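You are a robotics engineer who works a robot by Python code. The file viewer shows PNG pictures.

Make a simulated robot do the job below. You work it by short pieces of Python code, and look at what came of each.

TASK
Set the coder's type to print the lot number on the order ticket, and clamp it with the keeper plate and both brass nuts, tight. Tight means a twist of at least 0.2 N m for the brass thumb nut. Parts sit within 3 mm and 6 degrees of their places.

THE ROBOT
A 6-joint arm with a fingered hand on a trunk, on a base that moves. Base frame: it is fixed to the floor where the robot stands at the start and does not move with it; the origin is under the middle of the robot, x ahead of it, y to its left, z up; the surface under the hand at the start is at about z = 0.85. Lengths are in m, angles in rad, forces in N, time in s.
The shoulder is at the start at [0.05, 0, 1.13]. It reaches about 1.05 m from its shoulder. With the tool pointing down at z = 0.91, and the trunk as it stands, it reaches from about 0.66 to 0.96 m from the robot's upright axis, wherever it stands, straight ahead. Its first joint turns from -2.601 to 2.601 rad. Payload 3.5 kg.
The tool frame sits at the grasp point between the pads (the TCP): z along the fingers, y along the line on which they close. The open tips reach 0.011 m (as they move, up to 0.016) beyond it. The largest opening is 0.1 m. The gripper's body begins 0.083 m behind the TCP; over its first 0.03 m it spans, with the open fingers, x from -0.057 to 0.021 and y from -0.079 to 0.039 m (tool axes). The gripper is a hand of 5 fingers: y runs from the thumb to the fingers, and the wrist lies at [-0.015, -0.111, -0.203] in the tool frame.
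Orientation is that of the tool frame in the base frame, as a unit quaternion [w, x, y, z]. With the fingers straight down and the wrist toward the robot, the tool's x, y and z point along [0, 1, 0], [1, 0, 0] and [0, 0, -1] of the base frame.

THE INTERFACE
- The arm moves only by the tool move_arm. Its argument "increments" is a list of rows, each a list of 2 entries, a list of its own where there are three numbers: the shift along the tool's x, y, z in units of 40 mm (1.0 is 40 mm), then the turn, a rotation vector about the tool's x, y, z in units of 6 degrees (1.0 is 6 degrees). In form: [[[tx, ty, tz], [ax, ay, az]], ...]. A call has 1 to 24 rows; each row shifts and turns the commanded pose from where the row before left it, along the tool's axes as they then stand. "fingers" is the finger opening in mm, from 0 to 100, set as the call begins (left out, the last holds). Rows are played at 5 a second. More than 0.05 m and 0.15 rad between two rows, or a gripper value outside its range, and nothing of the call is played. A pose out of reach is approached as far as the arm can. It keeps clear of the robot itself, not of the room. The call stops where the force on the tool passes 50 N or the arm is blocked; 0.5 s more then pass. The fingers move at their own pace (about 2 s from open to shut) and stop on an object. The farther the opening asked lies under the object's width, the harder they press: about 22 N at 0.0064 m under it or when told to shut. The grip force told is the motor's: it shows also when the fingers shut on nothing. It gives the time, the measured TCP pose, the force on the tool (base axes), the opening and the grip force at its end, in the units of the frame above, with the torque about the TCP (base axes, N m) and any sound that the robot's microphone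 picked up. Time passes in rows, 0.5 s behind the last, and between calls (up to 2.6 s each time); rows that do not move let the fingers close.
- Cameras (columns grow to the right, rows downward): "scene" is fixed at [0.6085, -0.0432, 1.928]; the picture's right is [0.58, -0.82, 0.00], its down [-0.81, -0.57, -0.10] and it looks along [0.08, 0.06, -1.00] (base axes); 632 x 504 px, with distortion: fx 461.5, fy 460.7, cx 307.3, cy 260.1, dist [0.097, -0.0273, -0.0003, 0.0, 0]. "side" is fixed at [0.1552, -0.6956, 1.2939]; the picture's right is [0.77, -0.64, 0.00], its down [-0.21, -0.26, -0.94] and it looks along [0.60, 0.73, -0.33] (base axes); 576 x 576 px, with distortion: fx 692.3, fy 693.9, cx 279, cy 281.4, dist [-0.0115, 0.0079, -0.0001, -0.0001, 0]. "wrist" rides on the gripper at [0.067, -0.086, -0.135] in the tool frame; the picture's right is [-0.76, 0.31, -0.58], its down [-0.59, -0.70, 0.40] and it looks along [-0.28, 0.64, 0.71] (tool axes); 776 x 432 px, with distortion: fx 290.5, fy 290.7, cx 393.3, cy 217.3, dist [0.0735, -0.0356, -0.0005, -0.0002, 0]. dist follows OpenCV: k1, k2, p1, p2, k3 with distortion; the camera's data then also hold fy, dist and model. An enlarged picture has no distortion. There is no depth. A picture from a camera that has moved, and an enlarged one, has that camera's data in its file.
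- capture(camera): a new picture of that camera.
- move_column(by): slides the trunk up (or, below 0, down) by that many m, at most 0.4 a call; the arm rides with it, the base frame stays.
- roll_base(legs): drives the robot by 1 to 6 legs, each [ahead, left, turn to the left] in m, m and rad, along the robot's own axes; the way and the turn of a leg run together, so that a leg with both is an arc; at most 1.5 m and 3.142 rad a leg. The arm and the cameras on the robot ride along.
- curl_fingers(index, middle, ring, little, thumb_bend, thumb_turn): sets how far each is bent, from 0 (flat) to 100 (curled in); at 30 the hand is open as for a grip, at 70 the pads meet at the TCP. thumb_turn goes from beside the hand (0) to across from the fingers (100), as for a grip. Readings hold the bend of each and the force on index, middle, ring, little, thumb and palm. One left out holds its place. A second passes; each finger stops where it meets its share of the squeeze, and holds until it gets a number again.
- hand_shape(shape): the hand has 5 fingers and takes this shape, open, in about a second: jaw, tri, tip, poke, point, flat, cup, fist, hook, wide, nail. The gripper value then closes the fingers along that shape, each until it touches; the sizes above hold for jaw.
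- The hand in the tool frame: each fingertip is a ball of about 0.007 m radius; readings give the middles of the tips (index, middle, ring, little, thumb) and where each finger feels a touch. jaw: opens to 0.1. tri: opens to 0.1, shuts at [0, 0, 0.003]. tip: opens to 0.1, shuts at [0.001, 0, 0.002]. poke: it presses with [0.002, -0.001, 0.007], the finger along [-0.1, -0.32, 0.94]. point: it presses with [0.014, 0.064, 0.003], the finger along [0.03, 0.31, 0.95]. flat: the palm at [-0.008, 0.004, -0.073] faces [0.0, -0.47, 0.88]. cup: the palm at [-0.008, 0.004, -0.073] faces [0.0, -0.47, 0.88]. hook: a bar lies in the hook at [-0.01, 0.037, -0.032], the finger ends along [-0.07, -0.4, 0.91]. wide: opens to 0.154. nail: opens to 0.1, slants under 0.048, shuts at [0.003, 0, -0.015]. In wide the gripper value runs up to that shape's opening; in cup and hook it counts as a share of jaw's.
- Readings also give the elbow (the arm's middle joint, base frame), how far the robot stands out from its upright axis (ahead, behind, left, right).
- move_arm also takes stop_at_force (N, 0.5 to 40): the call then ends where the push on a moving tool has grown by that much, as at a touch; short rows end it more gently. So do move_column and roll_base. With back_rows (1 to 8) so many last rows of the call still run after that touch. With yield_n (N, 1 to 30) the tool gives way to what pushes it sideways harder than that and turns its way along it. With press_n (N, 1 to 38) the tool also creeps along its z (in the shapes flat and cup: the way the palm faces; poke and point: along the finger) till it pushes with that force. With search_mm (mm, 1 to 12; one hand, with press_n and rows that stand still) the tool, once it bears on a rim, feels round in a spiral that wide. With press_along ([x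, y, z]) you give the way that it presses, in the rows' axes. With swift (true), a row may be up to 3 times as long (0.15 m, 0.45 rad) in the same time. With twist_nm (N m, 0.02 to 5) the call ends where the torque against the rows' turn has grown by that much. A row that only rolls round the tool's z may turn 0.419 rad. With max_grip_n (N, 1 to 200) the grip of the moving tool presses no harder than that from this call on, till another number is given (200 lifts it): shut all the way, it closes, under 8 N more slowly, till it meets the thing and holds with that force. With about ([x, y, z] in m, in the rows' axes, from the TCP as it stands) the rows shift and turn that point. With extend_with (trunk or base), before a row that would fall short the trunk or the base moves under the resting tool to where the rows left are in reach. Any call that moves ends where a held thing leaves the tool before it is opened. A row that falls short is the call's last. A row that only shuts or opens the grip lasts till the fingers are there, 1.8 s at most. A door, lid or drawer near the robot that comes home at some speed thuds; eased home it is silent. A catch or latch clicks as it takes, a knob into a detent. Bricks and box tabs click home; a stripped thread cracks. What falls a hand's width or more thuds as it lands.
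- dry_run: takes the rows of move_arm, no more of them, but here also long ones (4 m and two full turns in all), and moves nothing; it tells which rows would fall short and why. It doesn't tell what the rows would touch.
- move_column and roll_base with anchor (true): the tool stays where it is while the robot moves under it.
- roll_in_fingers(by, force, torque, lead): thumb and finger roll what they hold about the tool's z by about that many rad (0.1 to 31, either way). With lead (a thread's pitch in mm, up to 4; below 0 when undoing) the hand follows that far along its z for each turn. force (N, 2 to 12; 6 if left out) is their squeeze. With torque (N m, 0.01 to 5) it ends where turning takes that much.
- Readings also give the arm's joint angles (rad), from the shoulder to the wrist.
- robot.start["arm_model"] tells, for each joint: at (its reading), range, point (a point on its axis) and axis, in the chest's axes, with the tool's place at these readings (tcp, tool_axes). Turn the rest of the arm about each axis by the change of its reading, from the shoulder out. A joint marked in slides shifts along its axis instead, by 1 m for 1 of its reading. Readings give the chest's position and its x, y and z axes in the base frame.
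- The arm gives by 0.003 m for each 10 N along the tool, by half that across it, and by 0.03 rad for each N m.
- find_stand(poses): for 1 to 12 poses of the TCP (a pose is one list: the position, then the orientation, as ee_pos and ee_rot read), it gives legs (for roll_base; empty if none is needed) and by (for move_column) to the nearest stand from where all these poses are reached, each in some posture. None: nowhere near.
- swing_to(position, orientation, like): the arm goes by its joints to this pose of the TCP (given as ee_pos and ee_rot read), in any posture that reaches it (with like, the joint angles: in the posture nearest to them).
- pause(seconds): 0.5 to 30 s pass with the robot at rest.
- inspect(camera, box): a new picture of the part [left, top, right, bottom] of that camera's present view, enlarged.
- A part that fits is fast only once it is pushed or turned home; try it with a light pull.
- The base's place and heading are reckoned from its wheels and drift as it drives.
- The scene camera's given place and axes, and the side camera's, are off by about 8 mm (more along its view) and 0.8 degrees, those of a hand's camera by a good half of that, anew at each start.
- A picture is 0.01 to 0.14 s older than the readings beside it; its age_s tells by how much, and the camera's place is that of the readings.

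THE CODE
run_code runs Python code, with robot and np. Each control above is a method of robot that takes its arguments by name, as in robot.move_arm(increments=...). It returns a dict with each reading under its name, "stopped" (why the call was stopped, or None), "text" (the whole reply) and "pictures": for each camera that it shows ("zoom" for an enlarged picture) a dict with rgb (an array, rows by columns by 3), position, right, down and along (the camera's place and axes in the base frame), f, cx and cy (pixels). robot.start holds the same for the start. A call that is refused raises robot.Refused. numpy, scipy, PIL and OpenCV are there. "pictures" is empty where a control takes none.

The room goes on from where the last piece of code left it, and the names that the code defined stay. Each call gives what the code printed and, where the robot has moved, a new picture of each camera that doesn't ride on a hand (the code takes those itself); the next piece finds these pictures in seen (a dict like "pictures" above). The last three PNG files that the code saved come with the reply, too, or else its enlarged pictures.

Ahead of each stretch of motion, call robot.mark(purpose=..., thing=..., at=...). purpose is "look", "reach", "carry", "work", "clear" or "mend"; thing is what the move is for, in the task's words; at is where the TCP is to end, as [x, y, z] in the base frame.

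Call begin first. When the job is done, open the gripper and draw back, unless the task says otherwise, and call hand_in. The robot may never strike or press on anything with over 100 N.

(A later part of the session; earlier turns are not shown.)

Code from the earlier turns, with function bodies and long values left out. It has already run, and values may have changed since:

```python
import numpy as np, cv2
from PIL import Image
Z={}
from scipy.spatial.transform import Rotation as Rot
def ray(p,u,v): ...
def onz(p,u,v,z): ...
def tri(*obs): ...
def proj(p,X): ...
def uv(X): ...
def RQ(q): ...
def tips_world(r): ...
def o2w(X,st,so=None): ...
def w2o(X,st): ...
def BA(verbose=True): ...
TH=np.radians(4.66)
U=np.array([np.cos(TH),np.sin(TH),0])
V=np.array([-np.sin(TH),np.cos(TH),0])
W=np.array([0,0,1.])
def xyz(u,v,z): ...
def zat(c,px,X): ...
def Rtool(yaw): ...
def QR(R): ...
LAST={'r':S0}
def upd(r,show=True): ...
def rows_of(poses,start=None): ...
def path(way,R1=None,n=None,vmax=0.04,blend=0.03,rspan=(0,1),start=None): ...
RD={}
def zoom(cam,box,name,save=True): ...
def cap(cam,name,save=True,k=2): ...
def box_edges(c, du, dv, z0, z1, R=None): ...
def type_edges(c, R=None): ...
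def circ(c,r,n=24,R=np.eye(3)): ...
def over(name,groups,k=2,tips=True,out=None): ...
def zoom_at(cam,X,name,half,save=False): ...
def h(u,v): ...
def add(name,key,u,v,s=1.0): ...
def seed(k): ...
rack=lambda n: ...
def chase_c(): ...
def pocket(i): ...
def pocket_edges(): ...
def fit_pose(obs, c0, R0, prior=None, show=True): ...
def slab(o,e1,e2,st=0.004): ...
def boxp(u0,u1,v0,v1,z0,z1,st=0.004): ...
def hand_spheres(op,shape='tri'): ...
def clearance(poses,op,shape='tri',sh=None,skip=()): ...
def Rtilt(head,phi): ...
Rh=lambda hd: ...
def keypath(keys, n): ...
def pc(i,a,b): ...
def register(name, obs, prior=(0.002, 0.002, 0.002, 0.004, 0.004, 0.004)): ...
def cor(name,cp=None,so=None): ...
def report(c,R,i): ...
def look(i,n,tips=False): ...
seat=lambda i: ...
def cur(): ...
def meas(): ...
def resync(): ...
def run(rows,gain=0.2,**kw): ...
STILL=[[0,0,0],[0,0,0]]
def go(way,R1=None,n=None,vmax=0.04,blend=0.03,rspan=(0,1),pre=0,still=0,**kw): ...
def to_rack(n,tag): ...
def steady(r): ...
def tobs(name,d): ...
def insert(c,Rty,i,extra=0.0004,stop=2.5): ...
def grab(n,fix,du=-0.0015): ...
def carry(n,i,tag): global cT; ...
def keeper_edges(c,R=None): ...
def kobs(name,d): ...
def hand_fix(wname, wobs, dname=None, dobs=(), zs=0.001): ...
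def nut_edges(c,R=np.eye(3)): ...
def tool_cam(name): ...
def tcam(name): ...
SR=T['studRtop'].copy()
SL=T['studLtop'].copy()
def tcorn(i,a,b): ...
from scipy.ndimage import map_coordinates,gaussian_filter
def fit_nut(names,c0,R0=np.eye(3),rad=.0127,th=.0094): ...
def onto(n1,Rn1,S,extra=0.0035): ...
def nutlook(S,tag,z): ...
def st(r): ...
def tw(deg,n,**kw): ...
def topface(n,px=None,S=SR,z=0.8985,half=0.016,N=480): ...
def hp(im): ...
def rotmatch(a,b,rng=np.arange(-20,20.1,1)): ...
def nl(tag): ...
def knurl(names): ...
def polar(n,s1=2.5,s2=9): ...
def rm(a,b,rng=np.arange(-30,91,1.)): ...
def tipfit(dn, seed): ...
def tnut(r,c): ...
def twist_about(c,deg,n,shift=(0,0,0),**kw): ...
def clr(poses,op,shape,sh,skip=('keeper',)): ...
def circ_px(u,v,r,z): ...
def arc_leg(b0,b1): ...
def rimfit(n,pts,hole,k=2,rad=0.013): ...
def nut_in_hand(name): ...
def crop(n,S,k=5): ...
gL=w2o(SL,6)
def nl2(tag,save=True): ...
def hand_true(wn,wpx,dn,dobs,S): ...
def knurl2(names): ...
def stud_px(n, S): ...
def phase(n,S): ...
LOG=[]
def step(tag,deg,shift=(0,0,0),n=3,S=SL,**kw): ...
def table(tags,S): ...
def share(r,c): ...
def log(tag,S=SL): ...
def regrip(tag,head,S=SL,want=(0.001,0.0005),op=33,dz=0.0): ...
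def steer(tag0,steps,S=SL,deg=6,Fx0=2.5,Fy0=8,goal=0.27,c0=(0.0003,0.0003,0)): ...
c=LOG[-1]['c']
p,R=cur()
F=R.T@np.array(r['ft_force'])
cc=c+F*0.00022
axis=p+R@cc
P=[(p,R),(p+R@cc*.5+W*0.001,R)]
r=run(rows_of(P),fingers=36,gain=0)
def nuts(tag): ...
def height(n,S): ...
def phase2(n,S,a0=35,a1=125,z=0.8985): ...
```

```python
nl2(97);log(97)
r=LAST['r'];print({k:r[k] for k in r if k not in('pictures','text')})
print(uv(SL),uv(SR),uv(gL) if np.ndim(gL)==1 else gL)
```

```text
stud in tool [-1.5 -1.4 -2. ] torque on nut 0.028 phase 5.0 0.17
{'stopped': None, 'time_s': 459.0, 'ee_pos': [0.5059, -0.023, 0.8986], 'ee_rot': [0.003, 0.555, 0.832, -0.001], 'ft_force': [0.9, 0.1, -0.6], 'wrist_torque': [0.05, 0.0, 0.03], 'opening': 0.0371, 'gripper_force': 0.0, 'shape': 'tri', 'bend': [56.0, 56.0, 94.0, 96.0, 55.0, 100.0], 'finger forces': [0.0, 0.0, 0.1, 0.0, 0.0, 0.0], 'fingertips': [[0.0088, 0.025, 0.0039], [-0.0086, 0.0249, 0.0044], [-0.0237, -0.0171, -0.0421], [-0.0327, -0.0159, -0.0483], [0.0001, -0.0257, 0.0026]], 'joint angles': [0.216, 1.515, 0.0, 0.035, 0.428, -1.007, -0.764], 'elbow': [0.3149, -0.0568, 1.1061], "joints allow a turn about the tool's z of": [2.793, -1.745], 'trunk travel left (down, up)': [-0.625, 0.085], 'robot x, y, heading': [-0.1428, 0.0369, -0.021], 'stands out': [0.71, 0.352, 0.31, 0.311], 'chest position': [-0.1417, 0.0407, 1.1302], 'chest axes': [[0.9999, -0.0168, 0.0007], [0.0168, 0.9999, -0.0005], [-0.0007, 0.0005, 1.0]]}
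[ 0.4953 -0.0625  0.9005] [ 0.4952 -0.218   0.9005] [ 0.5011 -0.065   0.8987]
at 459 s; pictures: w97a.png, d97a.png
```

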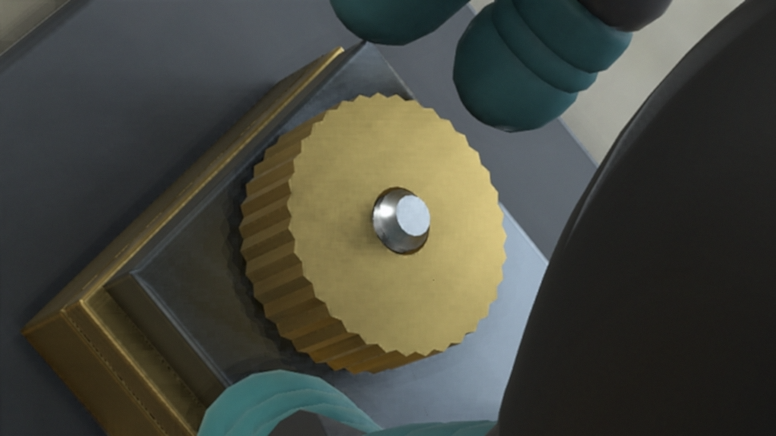

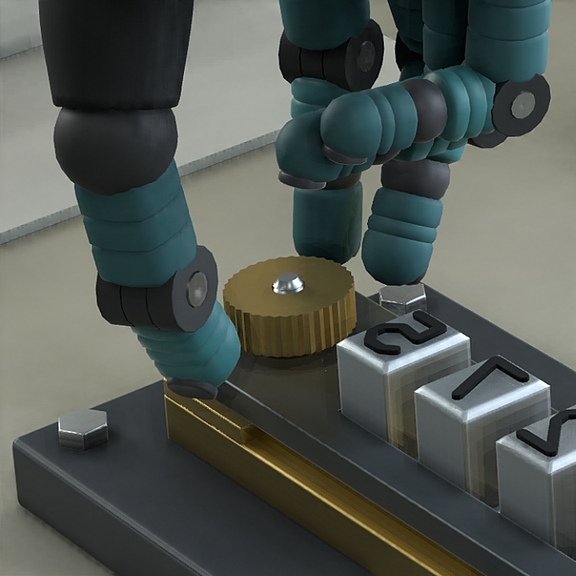

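```python
print(stud_px('w97a',SL))
Image.fromarray(Z['d97a']['rgb'][170:420,120:470]).resize((1400,1000),Image.LANCZOS).save('crop.png')
c=hand_true('w97a',np.array(stud_px('w97a',SL)),'d97a',[([-0.0086,0.0249,0.0044],(398,252))],SL)
for l in LOG:
    t=l['tag'];n=f'w{t}a'
    if n in RD:
        r=RD[n];R=RQ(r['ee_rot']);hd=np.degrees(Rot.from_matrix(R@Rtool(TH).T).as_rotvec()[2])
        print(t,'t',r['time_s'],'hd',round(hd,1),'uv',uv(r['ee_pos']),'c',(1000*l['c'][:2]).round(1),'T',l['t'],'Ft',(R.T@np.array(r['ft_force'])).round(1),'op',r['opening'],'ff',[r['finger forces'][i] for i in(0,1,4)],'ph',l['ph'])
        print('      tips',[r['fingertips'][i] for i in(0,1,4)])
```

```text
(np.float64(412.5), np.float64(219.64))
w97a TCP uv [ 0.4954 -0.0603  0.8995] stud in tool [-1.96 -0.85 -0.97] [-0.7  0.4 -1.8  2. ]
78 t 410.1 hd 16.5 uv [ 0.5009 -0.0654  0.8974] c [-0.9  0.7] T 0.094 Ft [ 2.2  4.6 -2.1] op 0.0143 ff [16.3, 12.2, 20.4] ph 1.3
      tips [[0.009, 0.0144, 0.0039], [-0.0091, 0.0156, 0.0035], [-0.0016, -0.0159, 0.002]]
79 t 411.1 hd 8.7 uv [ 0.5004 -0.0655  0.8973] c [-0.7  1.5] T 0.162 Ft [ 2.   7.8 -1.7] op 0.0142 ff [19.7, 13.2, 19.6] ph 7.56
      tips [[0.0093, 0.0144, 0.0045], [-0.0091, 0.0156, 0.0035], [-0.0016, -0.0159, 0.002]]
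80 t 412.1 hd 0.8 uv [ 0.4994 -0.0647  0.8981] c [-0.8  2.1] T 0.098 Ft [3.9 4.3 0.5] op 0.0154 ff [12.6, 9.9, 16.4] ph 8.78
      tips [[0.0095, 0.0164, 0.0035], [-0.0108, 0.016, 0.0038], [0.0035, -0.0154, 0.002]]
81 t 413.3 hd -6.9 uv [ 0.4991 -0.0651  0.898 ] c [-0.1  2.5] T 0.11 Ft [ 7.7  5.5 -0.5] op 0.0142 ff [14.1, 10.5, 16.9] ph 8.95
      tips [[0.0104, 0.0158, 0.0031], [-0.0108, 0.016, 0.0038], [0.0018, -0.0152, 0.0023]]
82 t 414.6 hd -15.5 uv [ 0.4985 -0.0661  0.8971] c [1.4 3.1] T 0.001 Ft [ 4.1 10.4  0.5] op 0.0132 ff [23.6, 21.9, 15.0] ph 8.47
      tips [[0.0115, 0.0159, 0.0042], [-0.0089, 0.0159, 0.0034], [-0.0002, -0.0137, 0.0018]]
83 t 415.9 hd -24.4 uv [ 0.4974 -0.0652  0.8989] c [0.6 3.7] T 0.148 Ft [ 2.4 10.7 -0. ] op 0.0145 ff [24.1, 21.5, 15.6] ph 9.57
      tips [[0.0111, 0.0152, 0.0041], [-0.0081, 0.0177, 0.0047], [-0.0019, -0.0132, 0.0011]]
84 t 417.0 hd -32.4 uv [ 0.497  -0.0653  0.897 ] c [3.  3.6] T 0.107 Ft [-4.2 10.7  0.8] op 0.0156 ff [16.0, 9.5, 14.0] ph 7.93
      tips [[0.0054, 0.0203, 0.0044], [-0.0096, 0.0141, 0.0024], [0.0032, -0.0138, 0.0019]]
85 t 421.2 hd 23.7 uv [ 0.5003 -0.0654  0.8983] c [1.  1.9] T 0.019 Ft [ 0.4 -0.  -0.1] op 0.0376 ff [0.1, 0.1, 0.1] ph 6.23
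      tips [[0.0089, 0.0244, 0.0044], [-0.0091, 0.0249, 0.0035], [-0.0004, -0.0248, 0.0029]]
86 t 425.5 hd 12.1 uv [ 0.4995 -0.069   0.897 ] c [1.5 2.9] T 0.051 Ft [0.5 1.7 0.2] op 0.0187 ff [11.3, 9.6, 17.5] ph 7.09
      tips [[0.0103, 0.0175, 0.0033], [-0.0088, 0.0157, 0.0035], [-0.0032, -0.0138, 0.001]]
87 t 426.7 hd 3.9 uv [ 0.4979 -0.0661  0.8979] c [-0.   3.5] T 0.11 Ft [0.1 4.8 0.2] op 0.0175 ff [12.8, 12.2, 16.6] ph 9.77
      tips [[0.0078, 0.0174, 0.0039], [-0.0099, 0.017, 0.0041], [-0.0014, -0.0149, 0.002]]
88 t 429.7 hd -29.8 uv [ 0.4982 -0.064   0.8982] c [0.2 4.1] T 0.248 Ft [ 5.9 10.4  0.1] op 0.0174 ff [17.6, 13.0, 15.3] ph 5.54
      tips [[0.0091, 0.0184, 0.0043], [-0.0095, 0.018, 0.0043], [-0.0004, -0.0135, 0.0019]]
89 t 430.7 hd -29.8 uv [ 0.4982 -0.0642  0.8982] c [0.4 3.9] T 0.164 Ft [5.  9.2 0.6] op 0.0173 ff [16.7, 14.8, 15.7] ph 6.52
      tips [[0.0091, 0.0184, 0.0043], [-0.0081, 0.0187, 0.0044], [-0.0004, -0.0137, 0.0013]]
90 t 431.9 hd -47.3 uv [ 0.497  -0.0649  0.8983] c [3.1 3.6] T 0.178 Ft [ 0.4  9.6 -1. ] op 0.0173 ff [16.7, 12.2, 15.8] ph 9.6
      tips [[0.0074, 0.0197, 0.0046], [-0.0091, 0.0155, 0.0033], [-0.0008, -0.0122, 0.0022]]
91 t 436.4 hd 9.6 uv [ 0.5011 -0.0661  0.8973] c [0.3 2. ] T 0.04 Ft [0.1 0.5 0.5] op 0.0339 ff [0.1, 0.0, 0.1] ph 2.46
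      tips [[0.0073, 0.0245, 0.0034], [-0.009, 0.0236, 0.0039], [0.0004, -0.0255, 0.0029]]
92 t 440.6 hd -0.2 uv [ 0.5006 -0.0643  0.8981] c [-1.4  2. ] T 0.054 Ft [2.  8.6 0.9] op 0.0131 ff [15.5, 11.9, 17.8] ph 2.88
      tips [[0.0105, 0.0145, 0.0035], [-0.0105, 0.016, 0.004], [-0.0031, -0.0149, 0.0019]]
93 t 445.1 hd -42.2 uv [ 0.4954 -0.0682  0.8993] c [6.3 2.1] T 0.1 Ft [-11.7   5.7  -0.4] op 0.0138 ff [16.7, 4.6, 17.4] ph 2.39
      tips [[0.0056, 0.0192, 0.0039], [-0.0102, 0.0095, 0.0006], [0.0015, -0.0143, 0.0018]]
94 t 447.6 hd 22.0 uv [ 0.5025 -0.0626  0.8985] c [-1.5 -1.9] T 0.039 Ft [0.1 0.6 0.2] op 0.0339 ff [0.0, 0.1, 0.0] ph 0.92
      tips [[0.0088, 0.024, 0.0042], [-0.0091, 0.024, 0.0051], [0.0016, -0.0252, 0.0033]]
95_0 t 452.6 hd 15.9 uv [ 0.5043 -0.0713  0.8956] c [4.9 0.2] T -0.107 Ft [-10.5   2.2  -0.5] op 0.0093 ff [17.8, 6.6, 15.0] ph 6.11
      tips [[0.0091, 0.0126, 0.003], [-0.0096, 0.0028, 0.0028], [-0.0029, -0.0121, -0.0002]]
95_1 t 453.5 hd 9.9 uv [ 0.504  -0.0727  0.8964] c [7.  0.2] T 0.128 Ft [-13.3   8.    0.2] op 0.0047 ff [21.9, 20.4, 18.9] ph 7.38
      tips [[0.0082, 0.0128, 0.0043], [-0.0103, -0.0058, -0.0013], [-0.0027, -0.0109, 0.0006]]
95_2 t 454.2 hd 3.9 uv [ 0.5031 -0.0755  0.8971] c [7.8 0.6] T 0.01 Ft [-10.5   5.7   0.3] op 0.0033 ff [16.0, 0.1, 20.6] ph 1.31
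      tips [[0.0045, 0.0131, 0.003], [-0.0102, -0.0064, -0.001], [-0.0023, -0.0104, 0.0008]]
95_3 t 455.0 hd -2.5 uv [ 0.5023 -0.0766  0.8968] c [10.4  0.1] T -0.147 Ft [-14.9   8.8  -0.4] op 0.0002 ff [20.4, 0.0, 16.3] ph 7.96
      tips [[0.0114, 0.0134, 0.0036], [-0.0094, -0.0063, 0.0001], [-0.0015, -0.0079, 0.0012]]
95_4 t 455.8 hd -8.0 uv [ 0.5003 -0.0774  0.897 ] c [11.5  0.7] T 0.002 Ft [-11.8   7.3  -1. ] op 0.0032 ff [14.4, 0.0, 16.7] ph 1.53
      tips [[0.0056, 0.0123, 0.003], [-0.0094, -0.0063, 0.0001], [-0.0008, -0.007, -0.0003]]
96 t 459.0 hd 17.9 uv [ 0.5024 -0.064   0.8986] c [-1.5 -1.4] T 0.028 Ft [-0.2  0.9  0.6] op 0.0371 ff [0.0, 0.0, 0.0] ph 5.01
      tips [[0.0088, 0.025, 0.0039], [-0.0086, 0.0249, 0.0044], [0.0001, -0.0257, 0.0026]]
97 t 459.0 hd 17.9 uv [ 0.5024 -0.064   0.8986] c [-1.5 -1.4] T 0.028 Ft [-0.2  0.9  0.6] op 0.0371 ff [0.0, 0.0, 0.0] ph 5.0
      tips [[0.0088, 0.025, 0.0039], [-0.0086, 0.0249, 0.0044], [0.0001, -0.0257, 0.0026]]
at 459 s; pictures: crop.png
```

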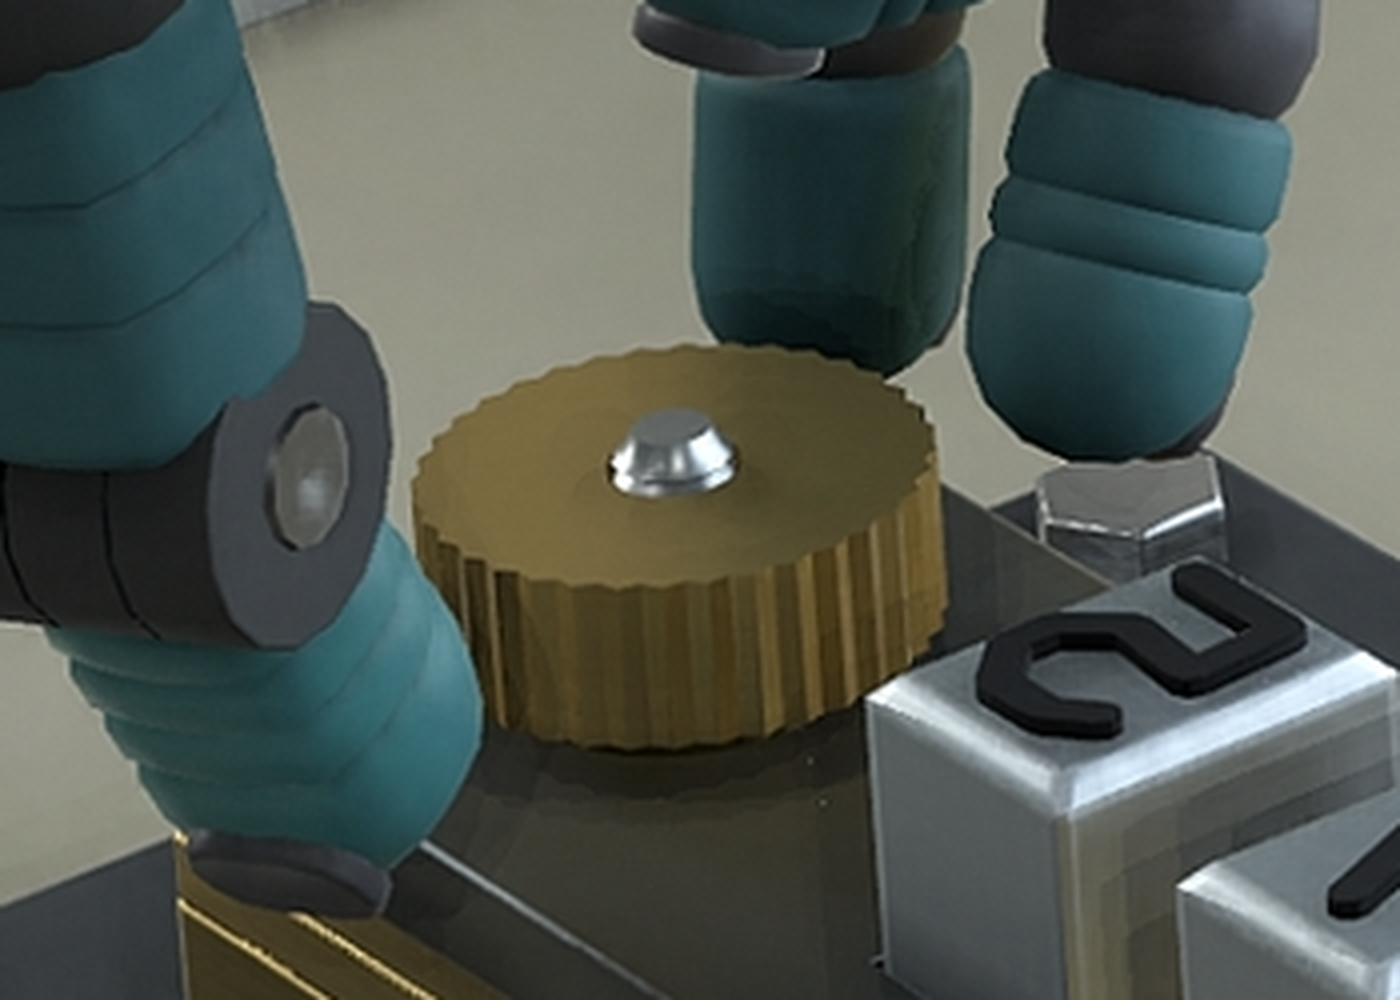

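```python
robot.mark(purpose='reach',thing='left brass thumb nut',at=[float(x) for x in gL])
c=np.array([-0.00196,-0.00085,0]);want=np.array([0.0005,0.0009,0])
Q=Rot.from_rotvec([0,0,np.radians(-4)]).as_matrix()
t=c-Q@want+np.array([0,0,0.0009])
print(t)
rows=[[list(map(float,t/2/0.04)),[0,0,-2/6]]]*2+[STILL]
r=run(rows,fingers=32,gain=0);nl2(98);log(98);print(r['fingertips'])
```

```text
[-0.0025 -0.0017  0.0009]
t 459.9 stop None | pos [ 0.5054 -0.0268  0.8969] uv [ 0.5016 -0.0678  0.8969] rot err [-0.23 -0.25 21.9 ] | F [-0.2, 0.2, -0.3] M [0.01, 0.0, -0.01] open 0.0337 grip 0.0 ff [0.1, 0.1, 0.0, 0.0, 0.0, 0.0]
  reading - estimate mm [-0.  -0.8 -0.8]
stud in tool [ 0.8  1.3 -2. ] torque on nut -0.01 phase 5.06 0.17
[[0.0084, 0.0233, 0.0044], [-0.0093, 0.0241, 0.0038], [-0.0235, -0.0171, -0.0419], [-0.033, -0.0151, -0.0485], [0.0004, -0.0243, 0.0026]]
at 460 s; pictures: scene, side, w98a.png, d98a.png
```

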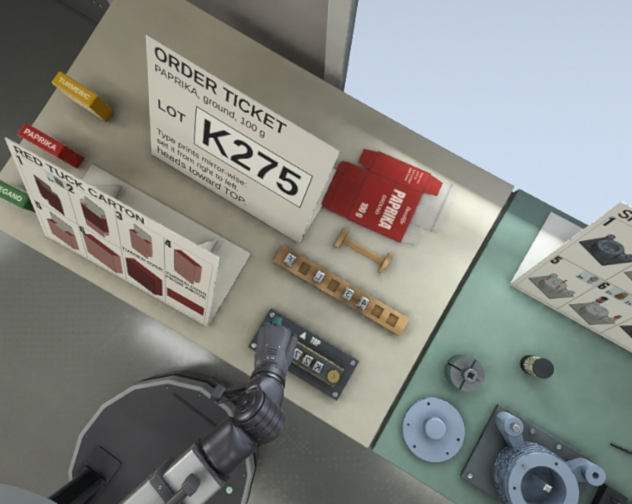

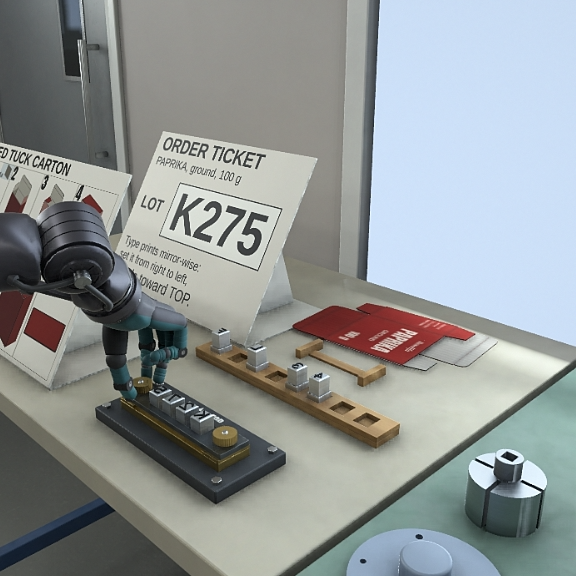

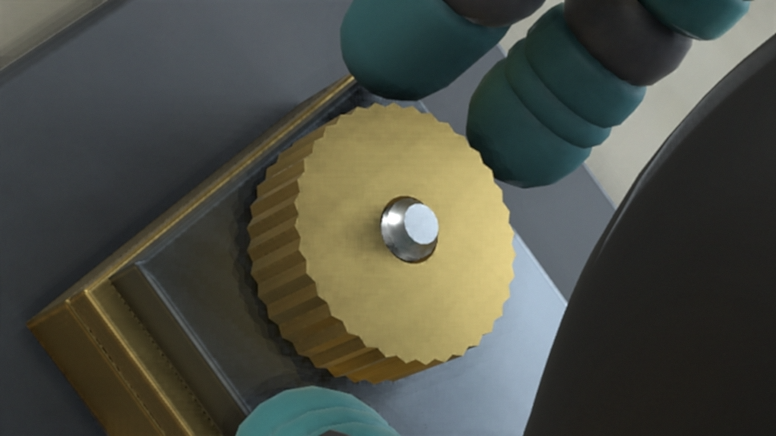

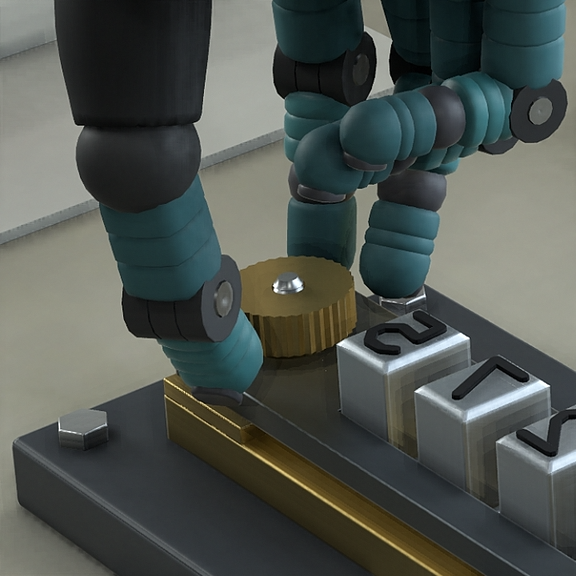

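```python
c=hand_true('w98a',np.array(stud_px('w98a',SL)),'d98a',[([-0.0091,0.0240,0.0041],(394,264))],SL)
# same measure for the good grip 85, for comparison
im=np.hstack([Z[n]['rgb'][150:430,130:470] for n in('d85a','d98a')])
Image.fromarray(im).resize((im.shape[1]*2,im.shape[0]*2),Image.LANCZOS).save('crop.png')
im=np.hstack([Z[n]['rgb'][150:430,130:470] for n in('d86a','d88a')])
im2=np.hstack([Z[n]['rgb'][150:430,130:470] for n in('d92a','d95_0a')])
im=np.vstack([im,im2])
Image.fromarray(im).resize((im.shape[1]*2,im.shape[0]*2),Image.LANCZOS).save('crop2.png')
```

```text
w98a TCP uv [ 0.4942 -0.0636  0.8987] stud in tool [ 0.7   1.42 -1.77] [ 0.  -0.   0.1 -0.1]
at 460 s; pictures: crop.png, crop2.png
```

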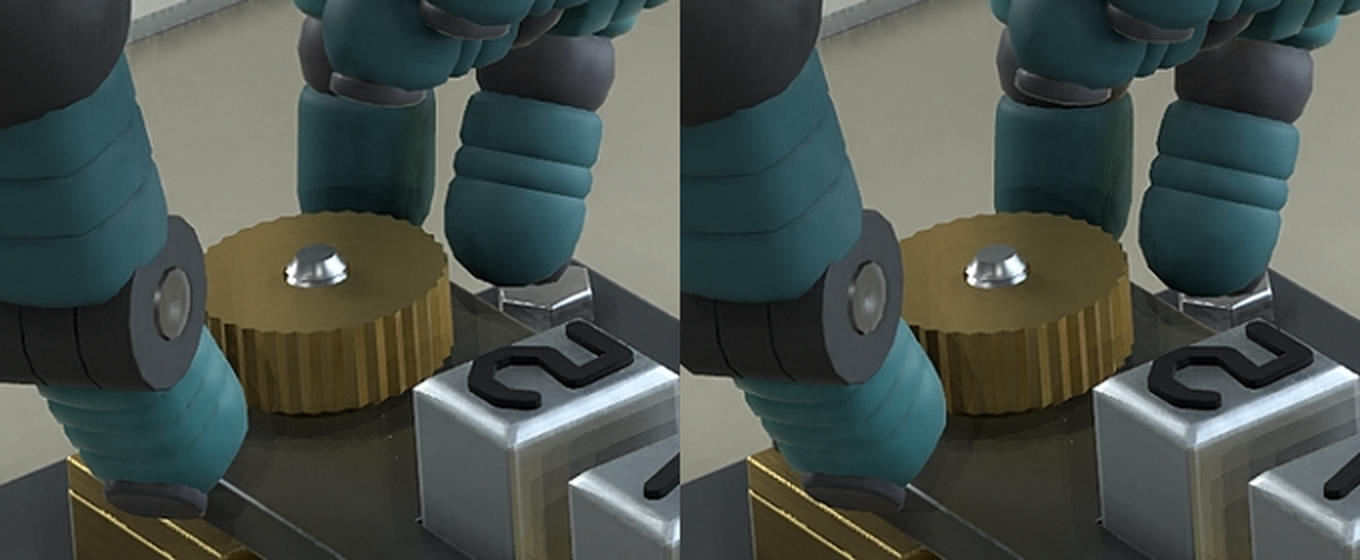

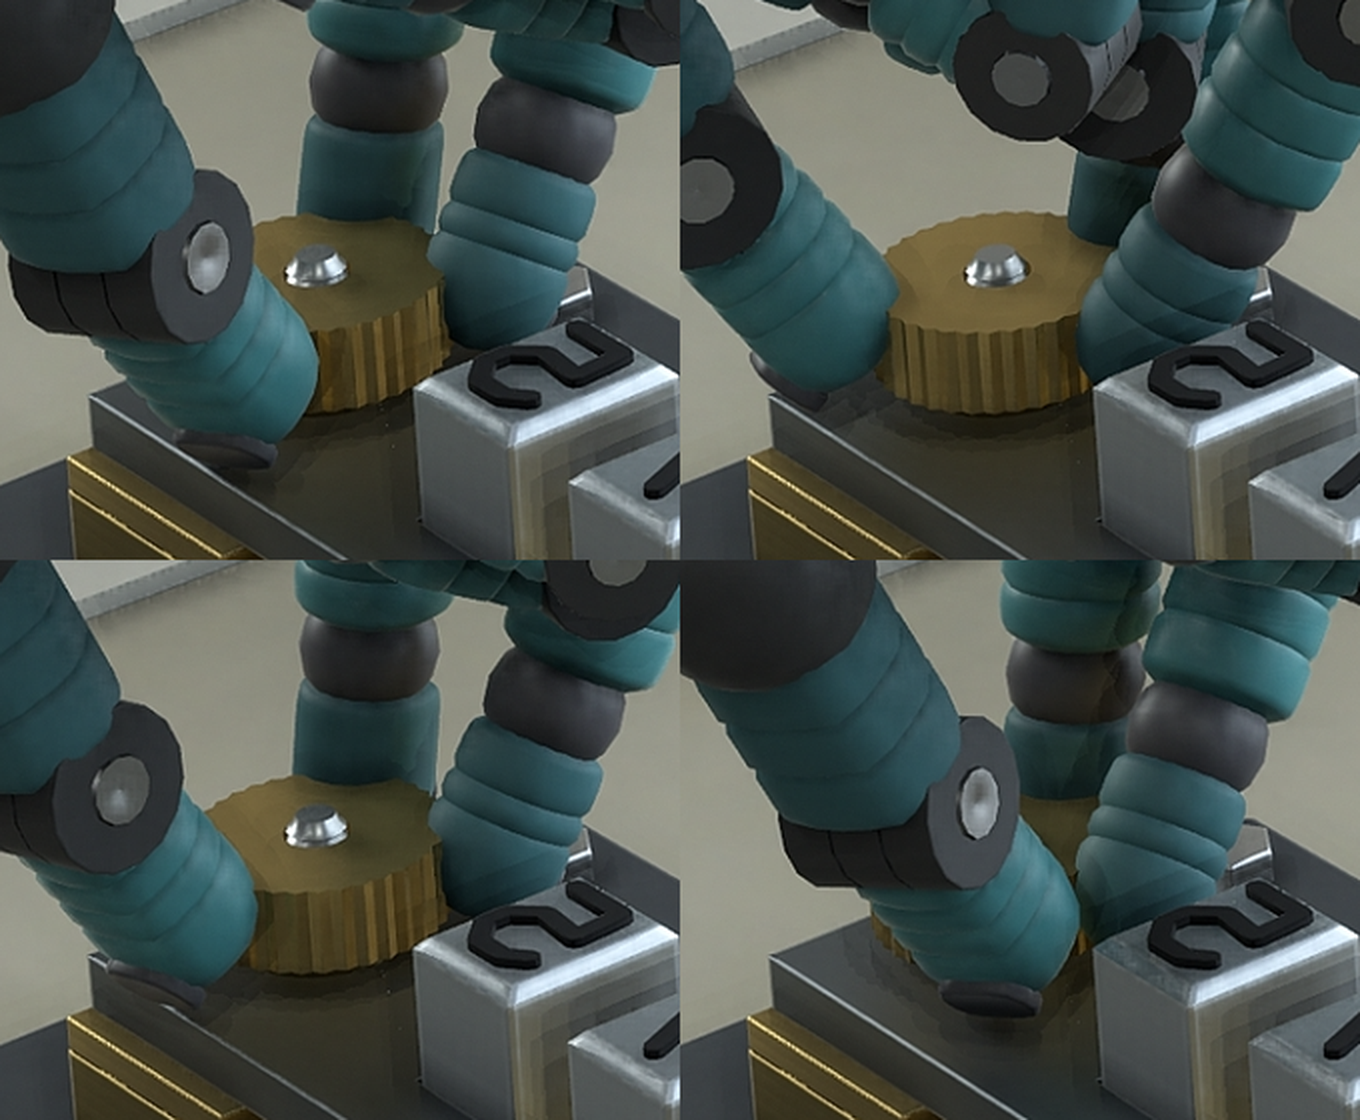

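```python
robot.mark(purpose='work',thing='left brass thumb nut',at=[float(x) for x in gL])
r=run([STILL]*4,fingers=0,gain=0);st(r);nl2(99);log(99);share(r,LOG[-1]['c']);table([86,99],SL)
```

```text
t 462.0 stop None | pos [ 0.5056 -0.0268  0.8971] uv [ 0.5018 -0.0678  0.8971] rot err [-0.07 -0.25 21.84] | F [-0.5, 0.4, 1.1] M [0.01, -0.04, -0.07] open 0.0166 grip 20.2 ff [9.3, 7.7, 0.1, 0.0, 17.4, 0.0]
  reading - estimate mm [ 0.2 -0.8 -0.6]
tips [[0.0095, 0.0163, 0.0042], [-0.0092, 0.0156, 0.0029], [-0.0003, -0.0163, 0.0025]] 
touch [[0.0086, 0.0113, 0.0039], [-0.0068, 0.0109, 0.0031], None, None, [0.0005, -0.012, 0.0017]] bend [61.0, 64.0, 100.0, 100.0, 62.0, 100.0]
stud in tool [ 0.9  0.9 -2. ] torque on nut -0.071 phase 4.88 0.17
F tool [ 0.6 -0.3 -1.1] tangential idx/mid/thumb [-3.9  1.8 -3.6]
86 425.5 hand cw -12.1 phase 7.09 tq 0.051 idx/mid/thumb (tip,touch,rad) [(47, 44, np.float64(17.0)), (117, 119, np.float64(16.4)), (62, 67, np.float64(17.4))] ff [11.3, 9.6, 17.5] grip 21.7 op 0.0187
99 462.0 hand cw -21.8 phase 4.88 tq -0.071 idx/mid/thumb (tip,touch,rad) [(39, 32, np.float64(17.6)), (103, 106, np.float64(17.8)), (64, 66, np.float64(17.3))] ff [9.3, 7.7, 17.4] grip 20.2 op 0.0166
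at 462 s; pictures: scene, side, w99a.png, d99a.png
```

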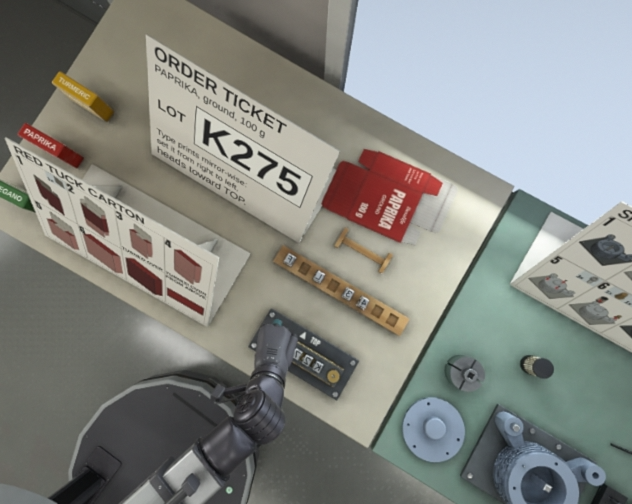

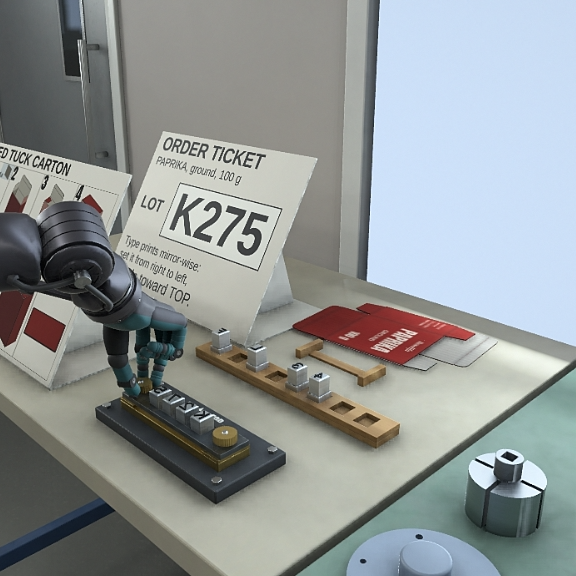

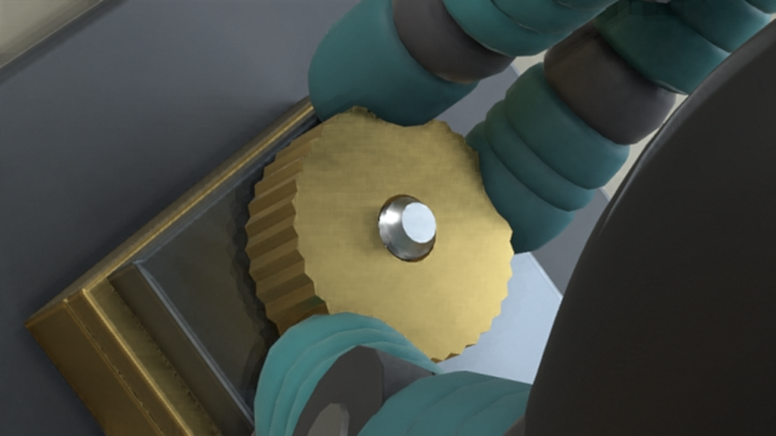

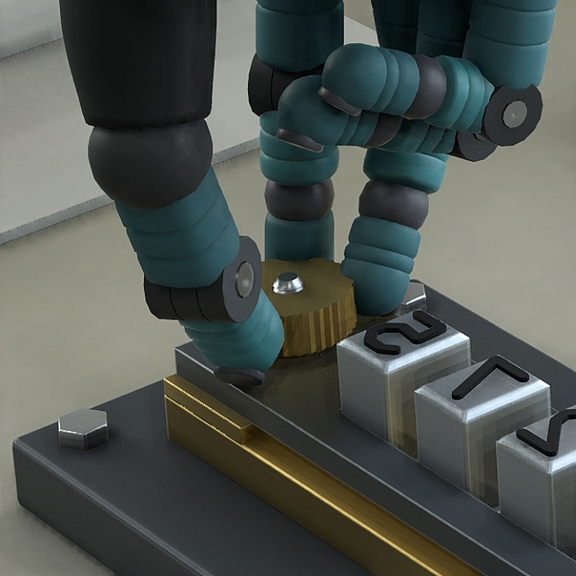

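```python
r=step(100,15,(0.0003,-0.0018,0),4,still=0,gain=0);share(r,LOG[-1]['c']);table([99,100],SL)
```

```text
t 463.3 stop None | pos [ 0.5052 -0.0263  0.8968] uv [ 0.5014 -0.0673  0.8968] rot err [ 0.1  -0.4   6.95] | F [2.1, -0.9, -0.1] M [0.0, -0.05, 0.09] open 0.0147 grip 21.9 ff [15.4, 12.2, 0.0, 0.0, 18.3, 0.1]
  reading - estimate mm [ 1.9 -0.3 -0.9]
tips [[0.0092, 0.0162, 0.0044], [-0.0091, 0.015, 0.0034], [-0.0027, -0.0146, 0.0019]] 
touch [[0.0062, 0.0131, 0.0034], [-0.006, 0.0125, 0.0041], None, None, [-0.0021, -0.0109, 0.0016]] bend [62.0, 64.0, 100.0, 100.0, 65.0, 100.0]
stud in tool [ 0.7  1.3 -2. ] torque on nut 0.093 phase 5.36 0.17
F tool [-1.3  1.9  0.1] tangential idx/mid/thumb [ 6.5 -1.5  2.4]
99 462.0 hand cw -21.8 phase 4.88 tq -0.071 idx/mid/thumb (tip,touch,rad) [(39, 32, np.float64(17.6)), (103, 106, np.float64(17.8)), (64, 66, np.float64(17.3))] ff [9.3, 7.7, 17.4] grip 20.2 op 0.0166
100 463.3 hand cw -6.9 phase 5.36 tq 0.093 idx/mid/thumb (tip,touch,rad) [(53, 58, np.float64(17.1)), (119, 114, np.float64(16.9)), (71, 70, np.float64(16.3))] ff [15.4, 12.2, 18.3] grip 21.9 op 0.0147
at 463 s; pictures: scene, side, w100a.png, d100a.png
```

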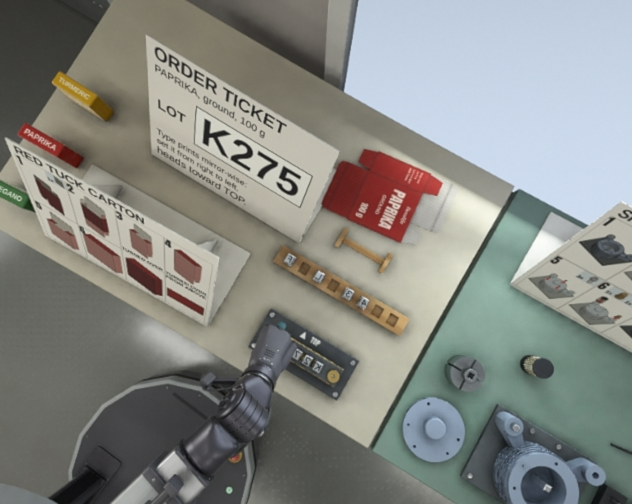

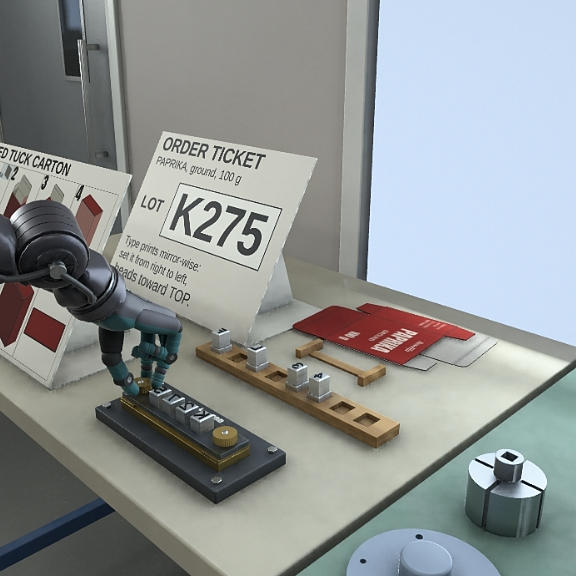

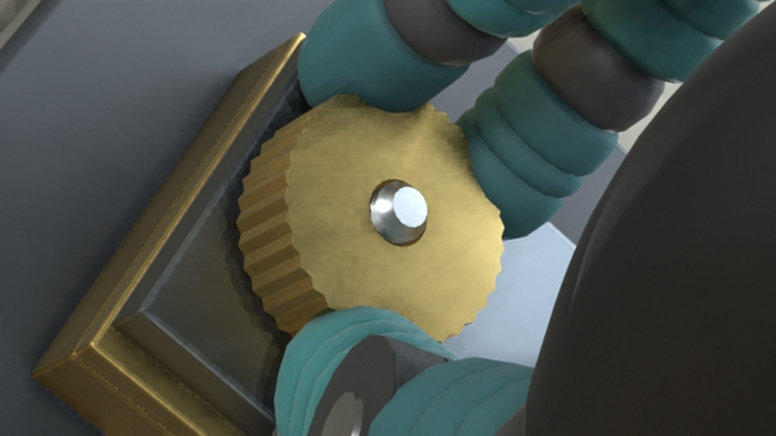

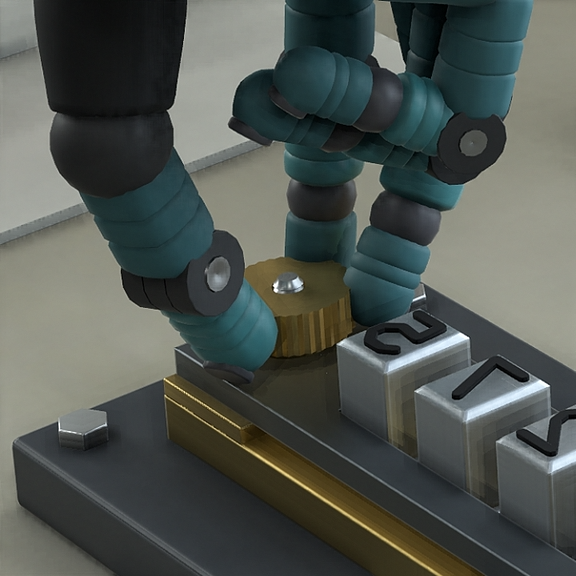

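```python
r=step(101,13,(0.0010,-0.0020,0),3,still=0,gain=0);share(r,LOG[-1]['c']);table([100,101],SL);print(phase2('w101a',SL,85,150,0.8891))
```

```text
t 464.3 stop None | pos [ 0.504  -0.0268  0.8976] uv [ 0.5002 -0.0677  0.8976] rot err [-0.06 -0.57 -5.63] | F [6.2, -5.4, 0.0] M [-0.02, -0.07, 0.17] open 0.0146 grip 22.1 ff [16.5, 11.6, 0.1, 0.0, 19.4, 0.0]
  reading - estimate mm [ 2.9 -1.9 -0.1]
tips [[0.0085, 0.0177, 0.0037], [-0.0091, 0.015, 0.0034], [-0.0041, -0.0143, 0.0019]] 
touch [[0.0067, 0.0147, 0.0042], [-0.0069, 0.0117, 0.0028], None, None, [-0.0026, -0.0095, 0.0014]] bend [60.0, 64.0, 100.0, 100.0, 65.0, 100.0]
stud in tool [ 1.4  2.3 -2. ] torque on nut 0.191 phase 5.87 0.17
F tool [-5.3  6.3  0.1] tangential idx/mid/thumb [6.4 2.2 6.6]
100 463.3 hand cw -6.9 phase 5.36 tq 0.093 idx/mid/thumb (tip,touch,rad) [(53, 58, np.float64(17.1)), (119, 114, np.float64(16.9)), (71, 70, np.float64(16.3))] ff [15.4, 12.2, 18.3] grip 21.9 op 0.0147
101 464.3 hand cw 5.6 phase 5.87 tq 0.191 idx/mid/thumb (tip,touch,rad) [(71, 72, np.float64(17.0)), (135, 137, np.float64(16.4)), (77, 77, np.float64(17.5))] ff [16.5, 11.6, 19.4] grip 22.1 op 0.0146
(9.47, 0.23)
at 464 s; pictures: scene, side, w101a.png, d101a.png
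```

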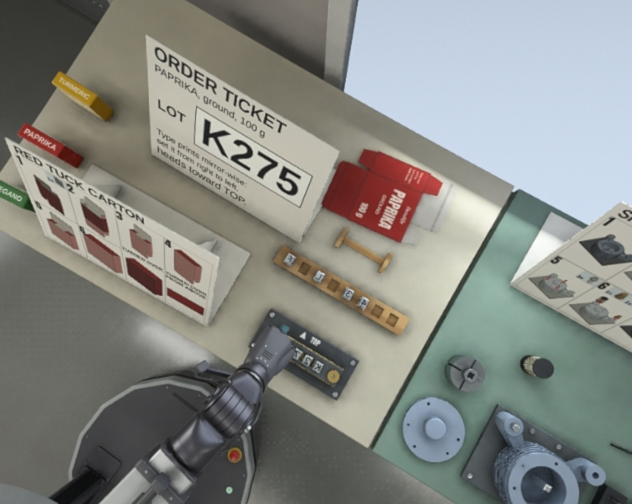

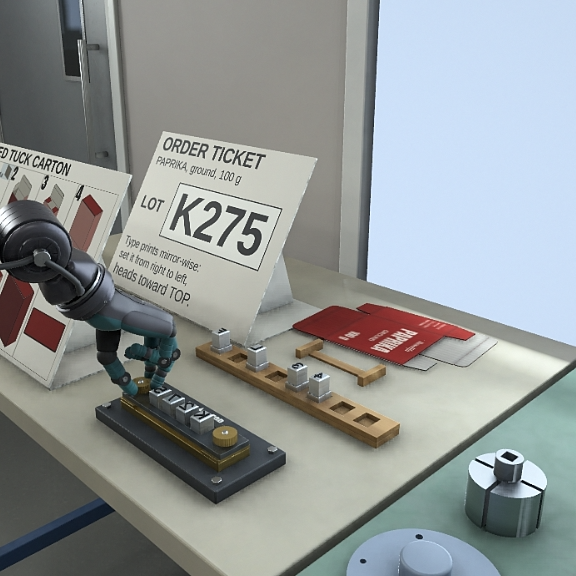

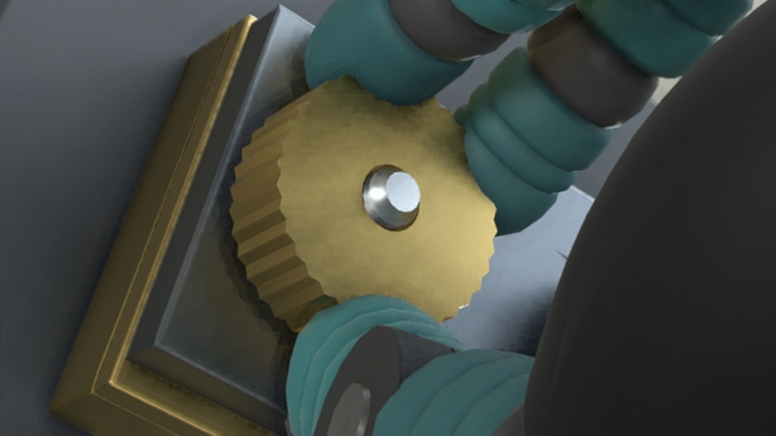

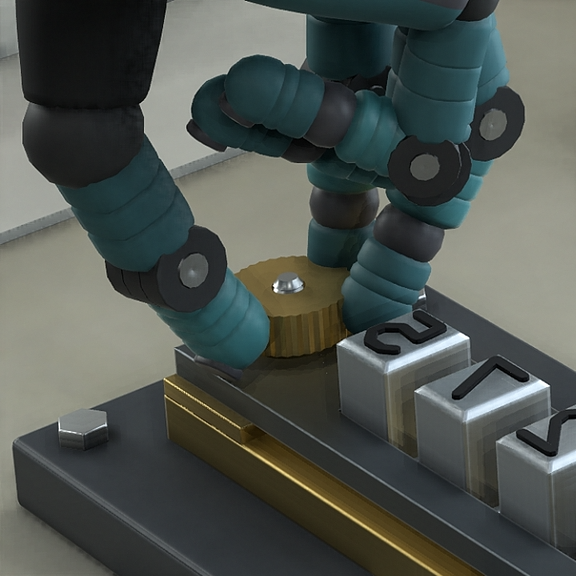

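```python
r=step(102,9,(0.0005,-0.0015,0),2,still=0,gain=0);share(r,LOG[-1]['c']);table([101,102],SL);print(phase2('w102a',SL,85,150,0.8891))
```

```text
t 465.1 stop None | pos [ 0.503  -0.0262  0.8964] uv [ 0.4992 -0.067   0.8964] rot err [ -0.06  -0.57 -14.48] | F [9.3, -5.4, -0.1] M [-0.01, -0.08, 0.24] open 0.0147 grip 22.2 ff [17.1, 10.2, 0.1, 0.0, 18.5, 0.0]
  reading - estimate mm [ 3.5 -2.3 -1.3]
tips [[0.0091, 0.0175, 0.0037], [-0.0087, 0.0162, 0.0042], [-0.005, -0.0119, -0.0001]] 
touch [[0.0075, 0.0144, 0.004], [-0.0069, 0.0138, 0.0043], None, None, [-0.0021, -0.0088, 0.0012]] bend [59.0, 63.0, 100.0, 100.0, 65.0, 100.0]
stud in tool [ 1.6  3.1 -2. ] torque on nut 0.268 phase 8.61 0.17
F tool [-3.7 10.1  0.2] tangential idx/mid/thumb [6.9 5.4 9.1]
101 464.3 hand cw 5.6 phase 5.87 tq 0.191 idx/mid/thumb (tip,touch,rad) [(71, 72, np.float64(17.0)), (135, 137, np.float64(16.4)), (77, 77, np.float64(17.5))] ff [16.5, 11.6, 19.4] grip 22.1 op 0.0146
102 465.1 hand cw 14.5 phase 8.61 tq 0.268 idx/mid/thumb (tip,touch,rad) [(77, 77, np.float64(16.3)), (143, 143, np.float64(16.7)), (81, 87, np.float64(16.4))] ff [17.1, 10.2, 18.5] grip 22.2 op 0.0147
(2.81, 0.18)
at 465 s; pictures: scene, side, w102a.png, d102a.png
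```

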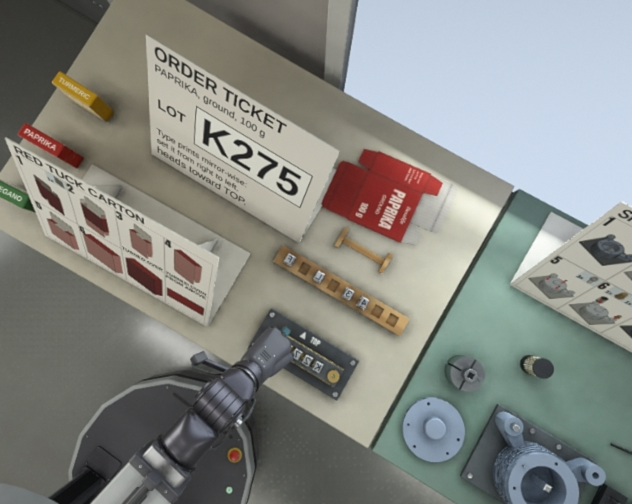

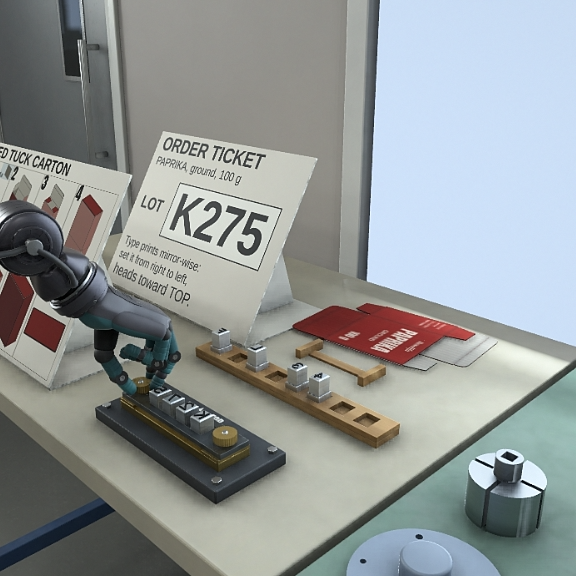

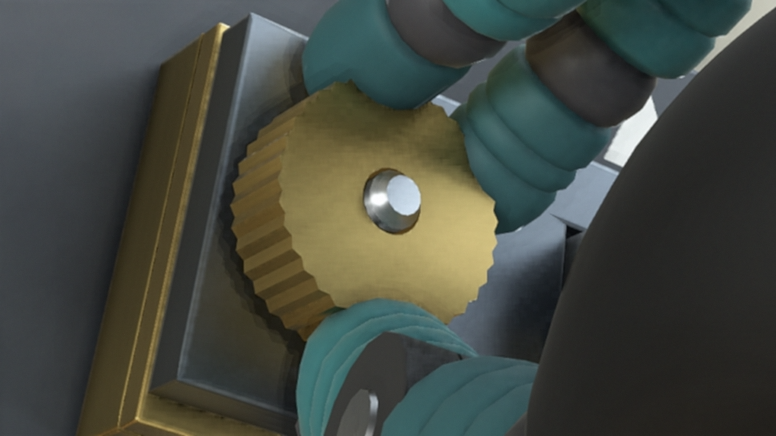

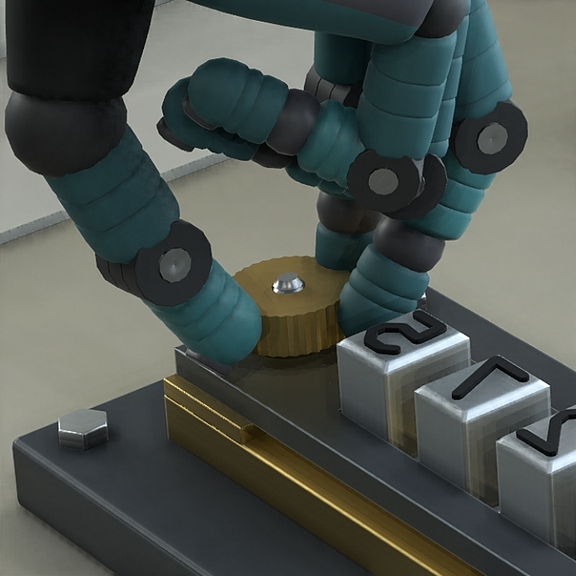

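```python
r=step(103,7,(0.0002,-0.0008,0),2,still=0,gain=0);share(r,LOG[-1]['c']);table([102,103],SL);print(phase2('w103a',SL,85,150,0.8891))
```

```text
t 466.0 stop None | pos [ 0.5016 -0.0256  0.8972] uv [ 0.4979 -0.0663  0.8972] rot err [  0.18  -0.48 -21.65] | F [7.0, -9.2, 0.4] M [0.0, -0.1, 0.23] open 0.0146 grip 21.9 ff [23.3, 13.4, 0.0, 0.0, 21.2, 0.0]
  reading - estimate mm [ 2.9 -2.4 -0.5]
tips [[0.0103, 0.0178, 0.0038], [-0.0101, 0.0133, 0.0033], [-0.0028, -0.0135, 0.001]] 
touch [[0.0085, 0.0168, 0.0033], [-0.0069, 0.0112, 0.0028], None, None, [-0.0013, -0.0097, 0.001]] bend [59.0, 66.0, 100.0, 100.0, 65.0, 100.0]
stud in tool [ 2.8  3.5 -2. ] torque on nut 0.28 phase 3.67 0.16
F tool [-6.8  9.4 -0.4] tangential idx/mid/thumb [ 9.4  2.3 10.6]
102 465.1 hand cw 14.5 phase 8.61 tq 0.268 idx/mid/thumb (tip,touch,rad) [(77, 77, np.float64(16.3)), (143, 143, np.float64(16.7)), (81, 87, np.float64(16.4))] ff [17.1, 10.2, 18.5] grip 22.2 op 0.0147
103 466.0 hand cw 21.7 phase 3.67 tq 0.28 idx/mid/thumb (tip,touch,rad) [(84, 88, np.float64(16.2)), (164, 163, np.float64(16.2)), (93, 94, np.float64(17.9))] ff [23.3, 13.4, 21.2] grip 21.9 op 0.0146
(7.37, 0.19)
at 466 s; pictures: scene, side, w103a.png, d103a.png
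```

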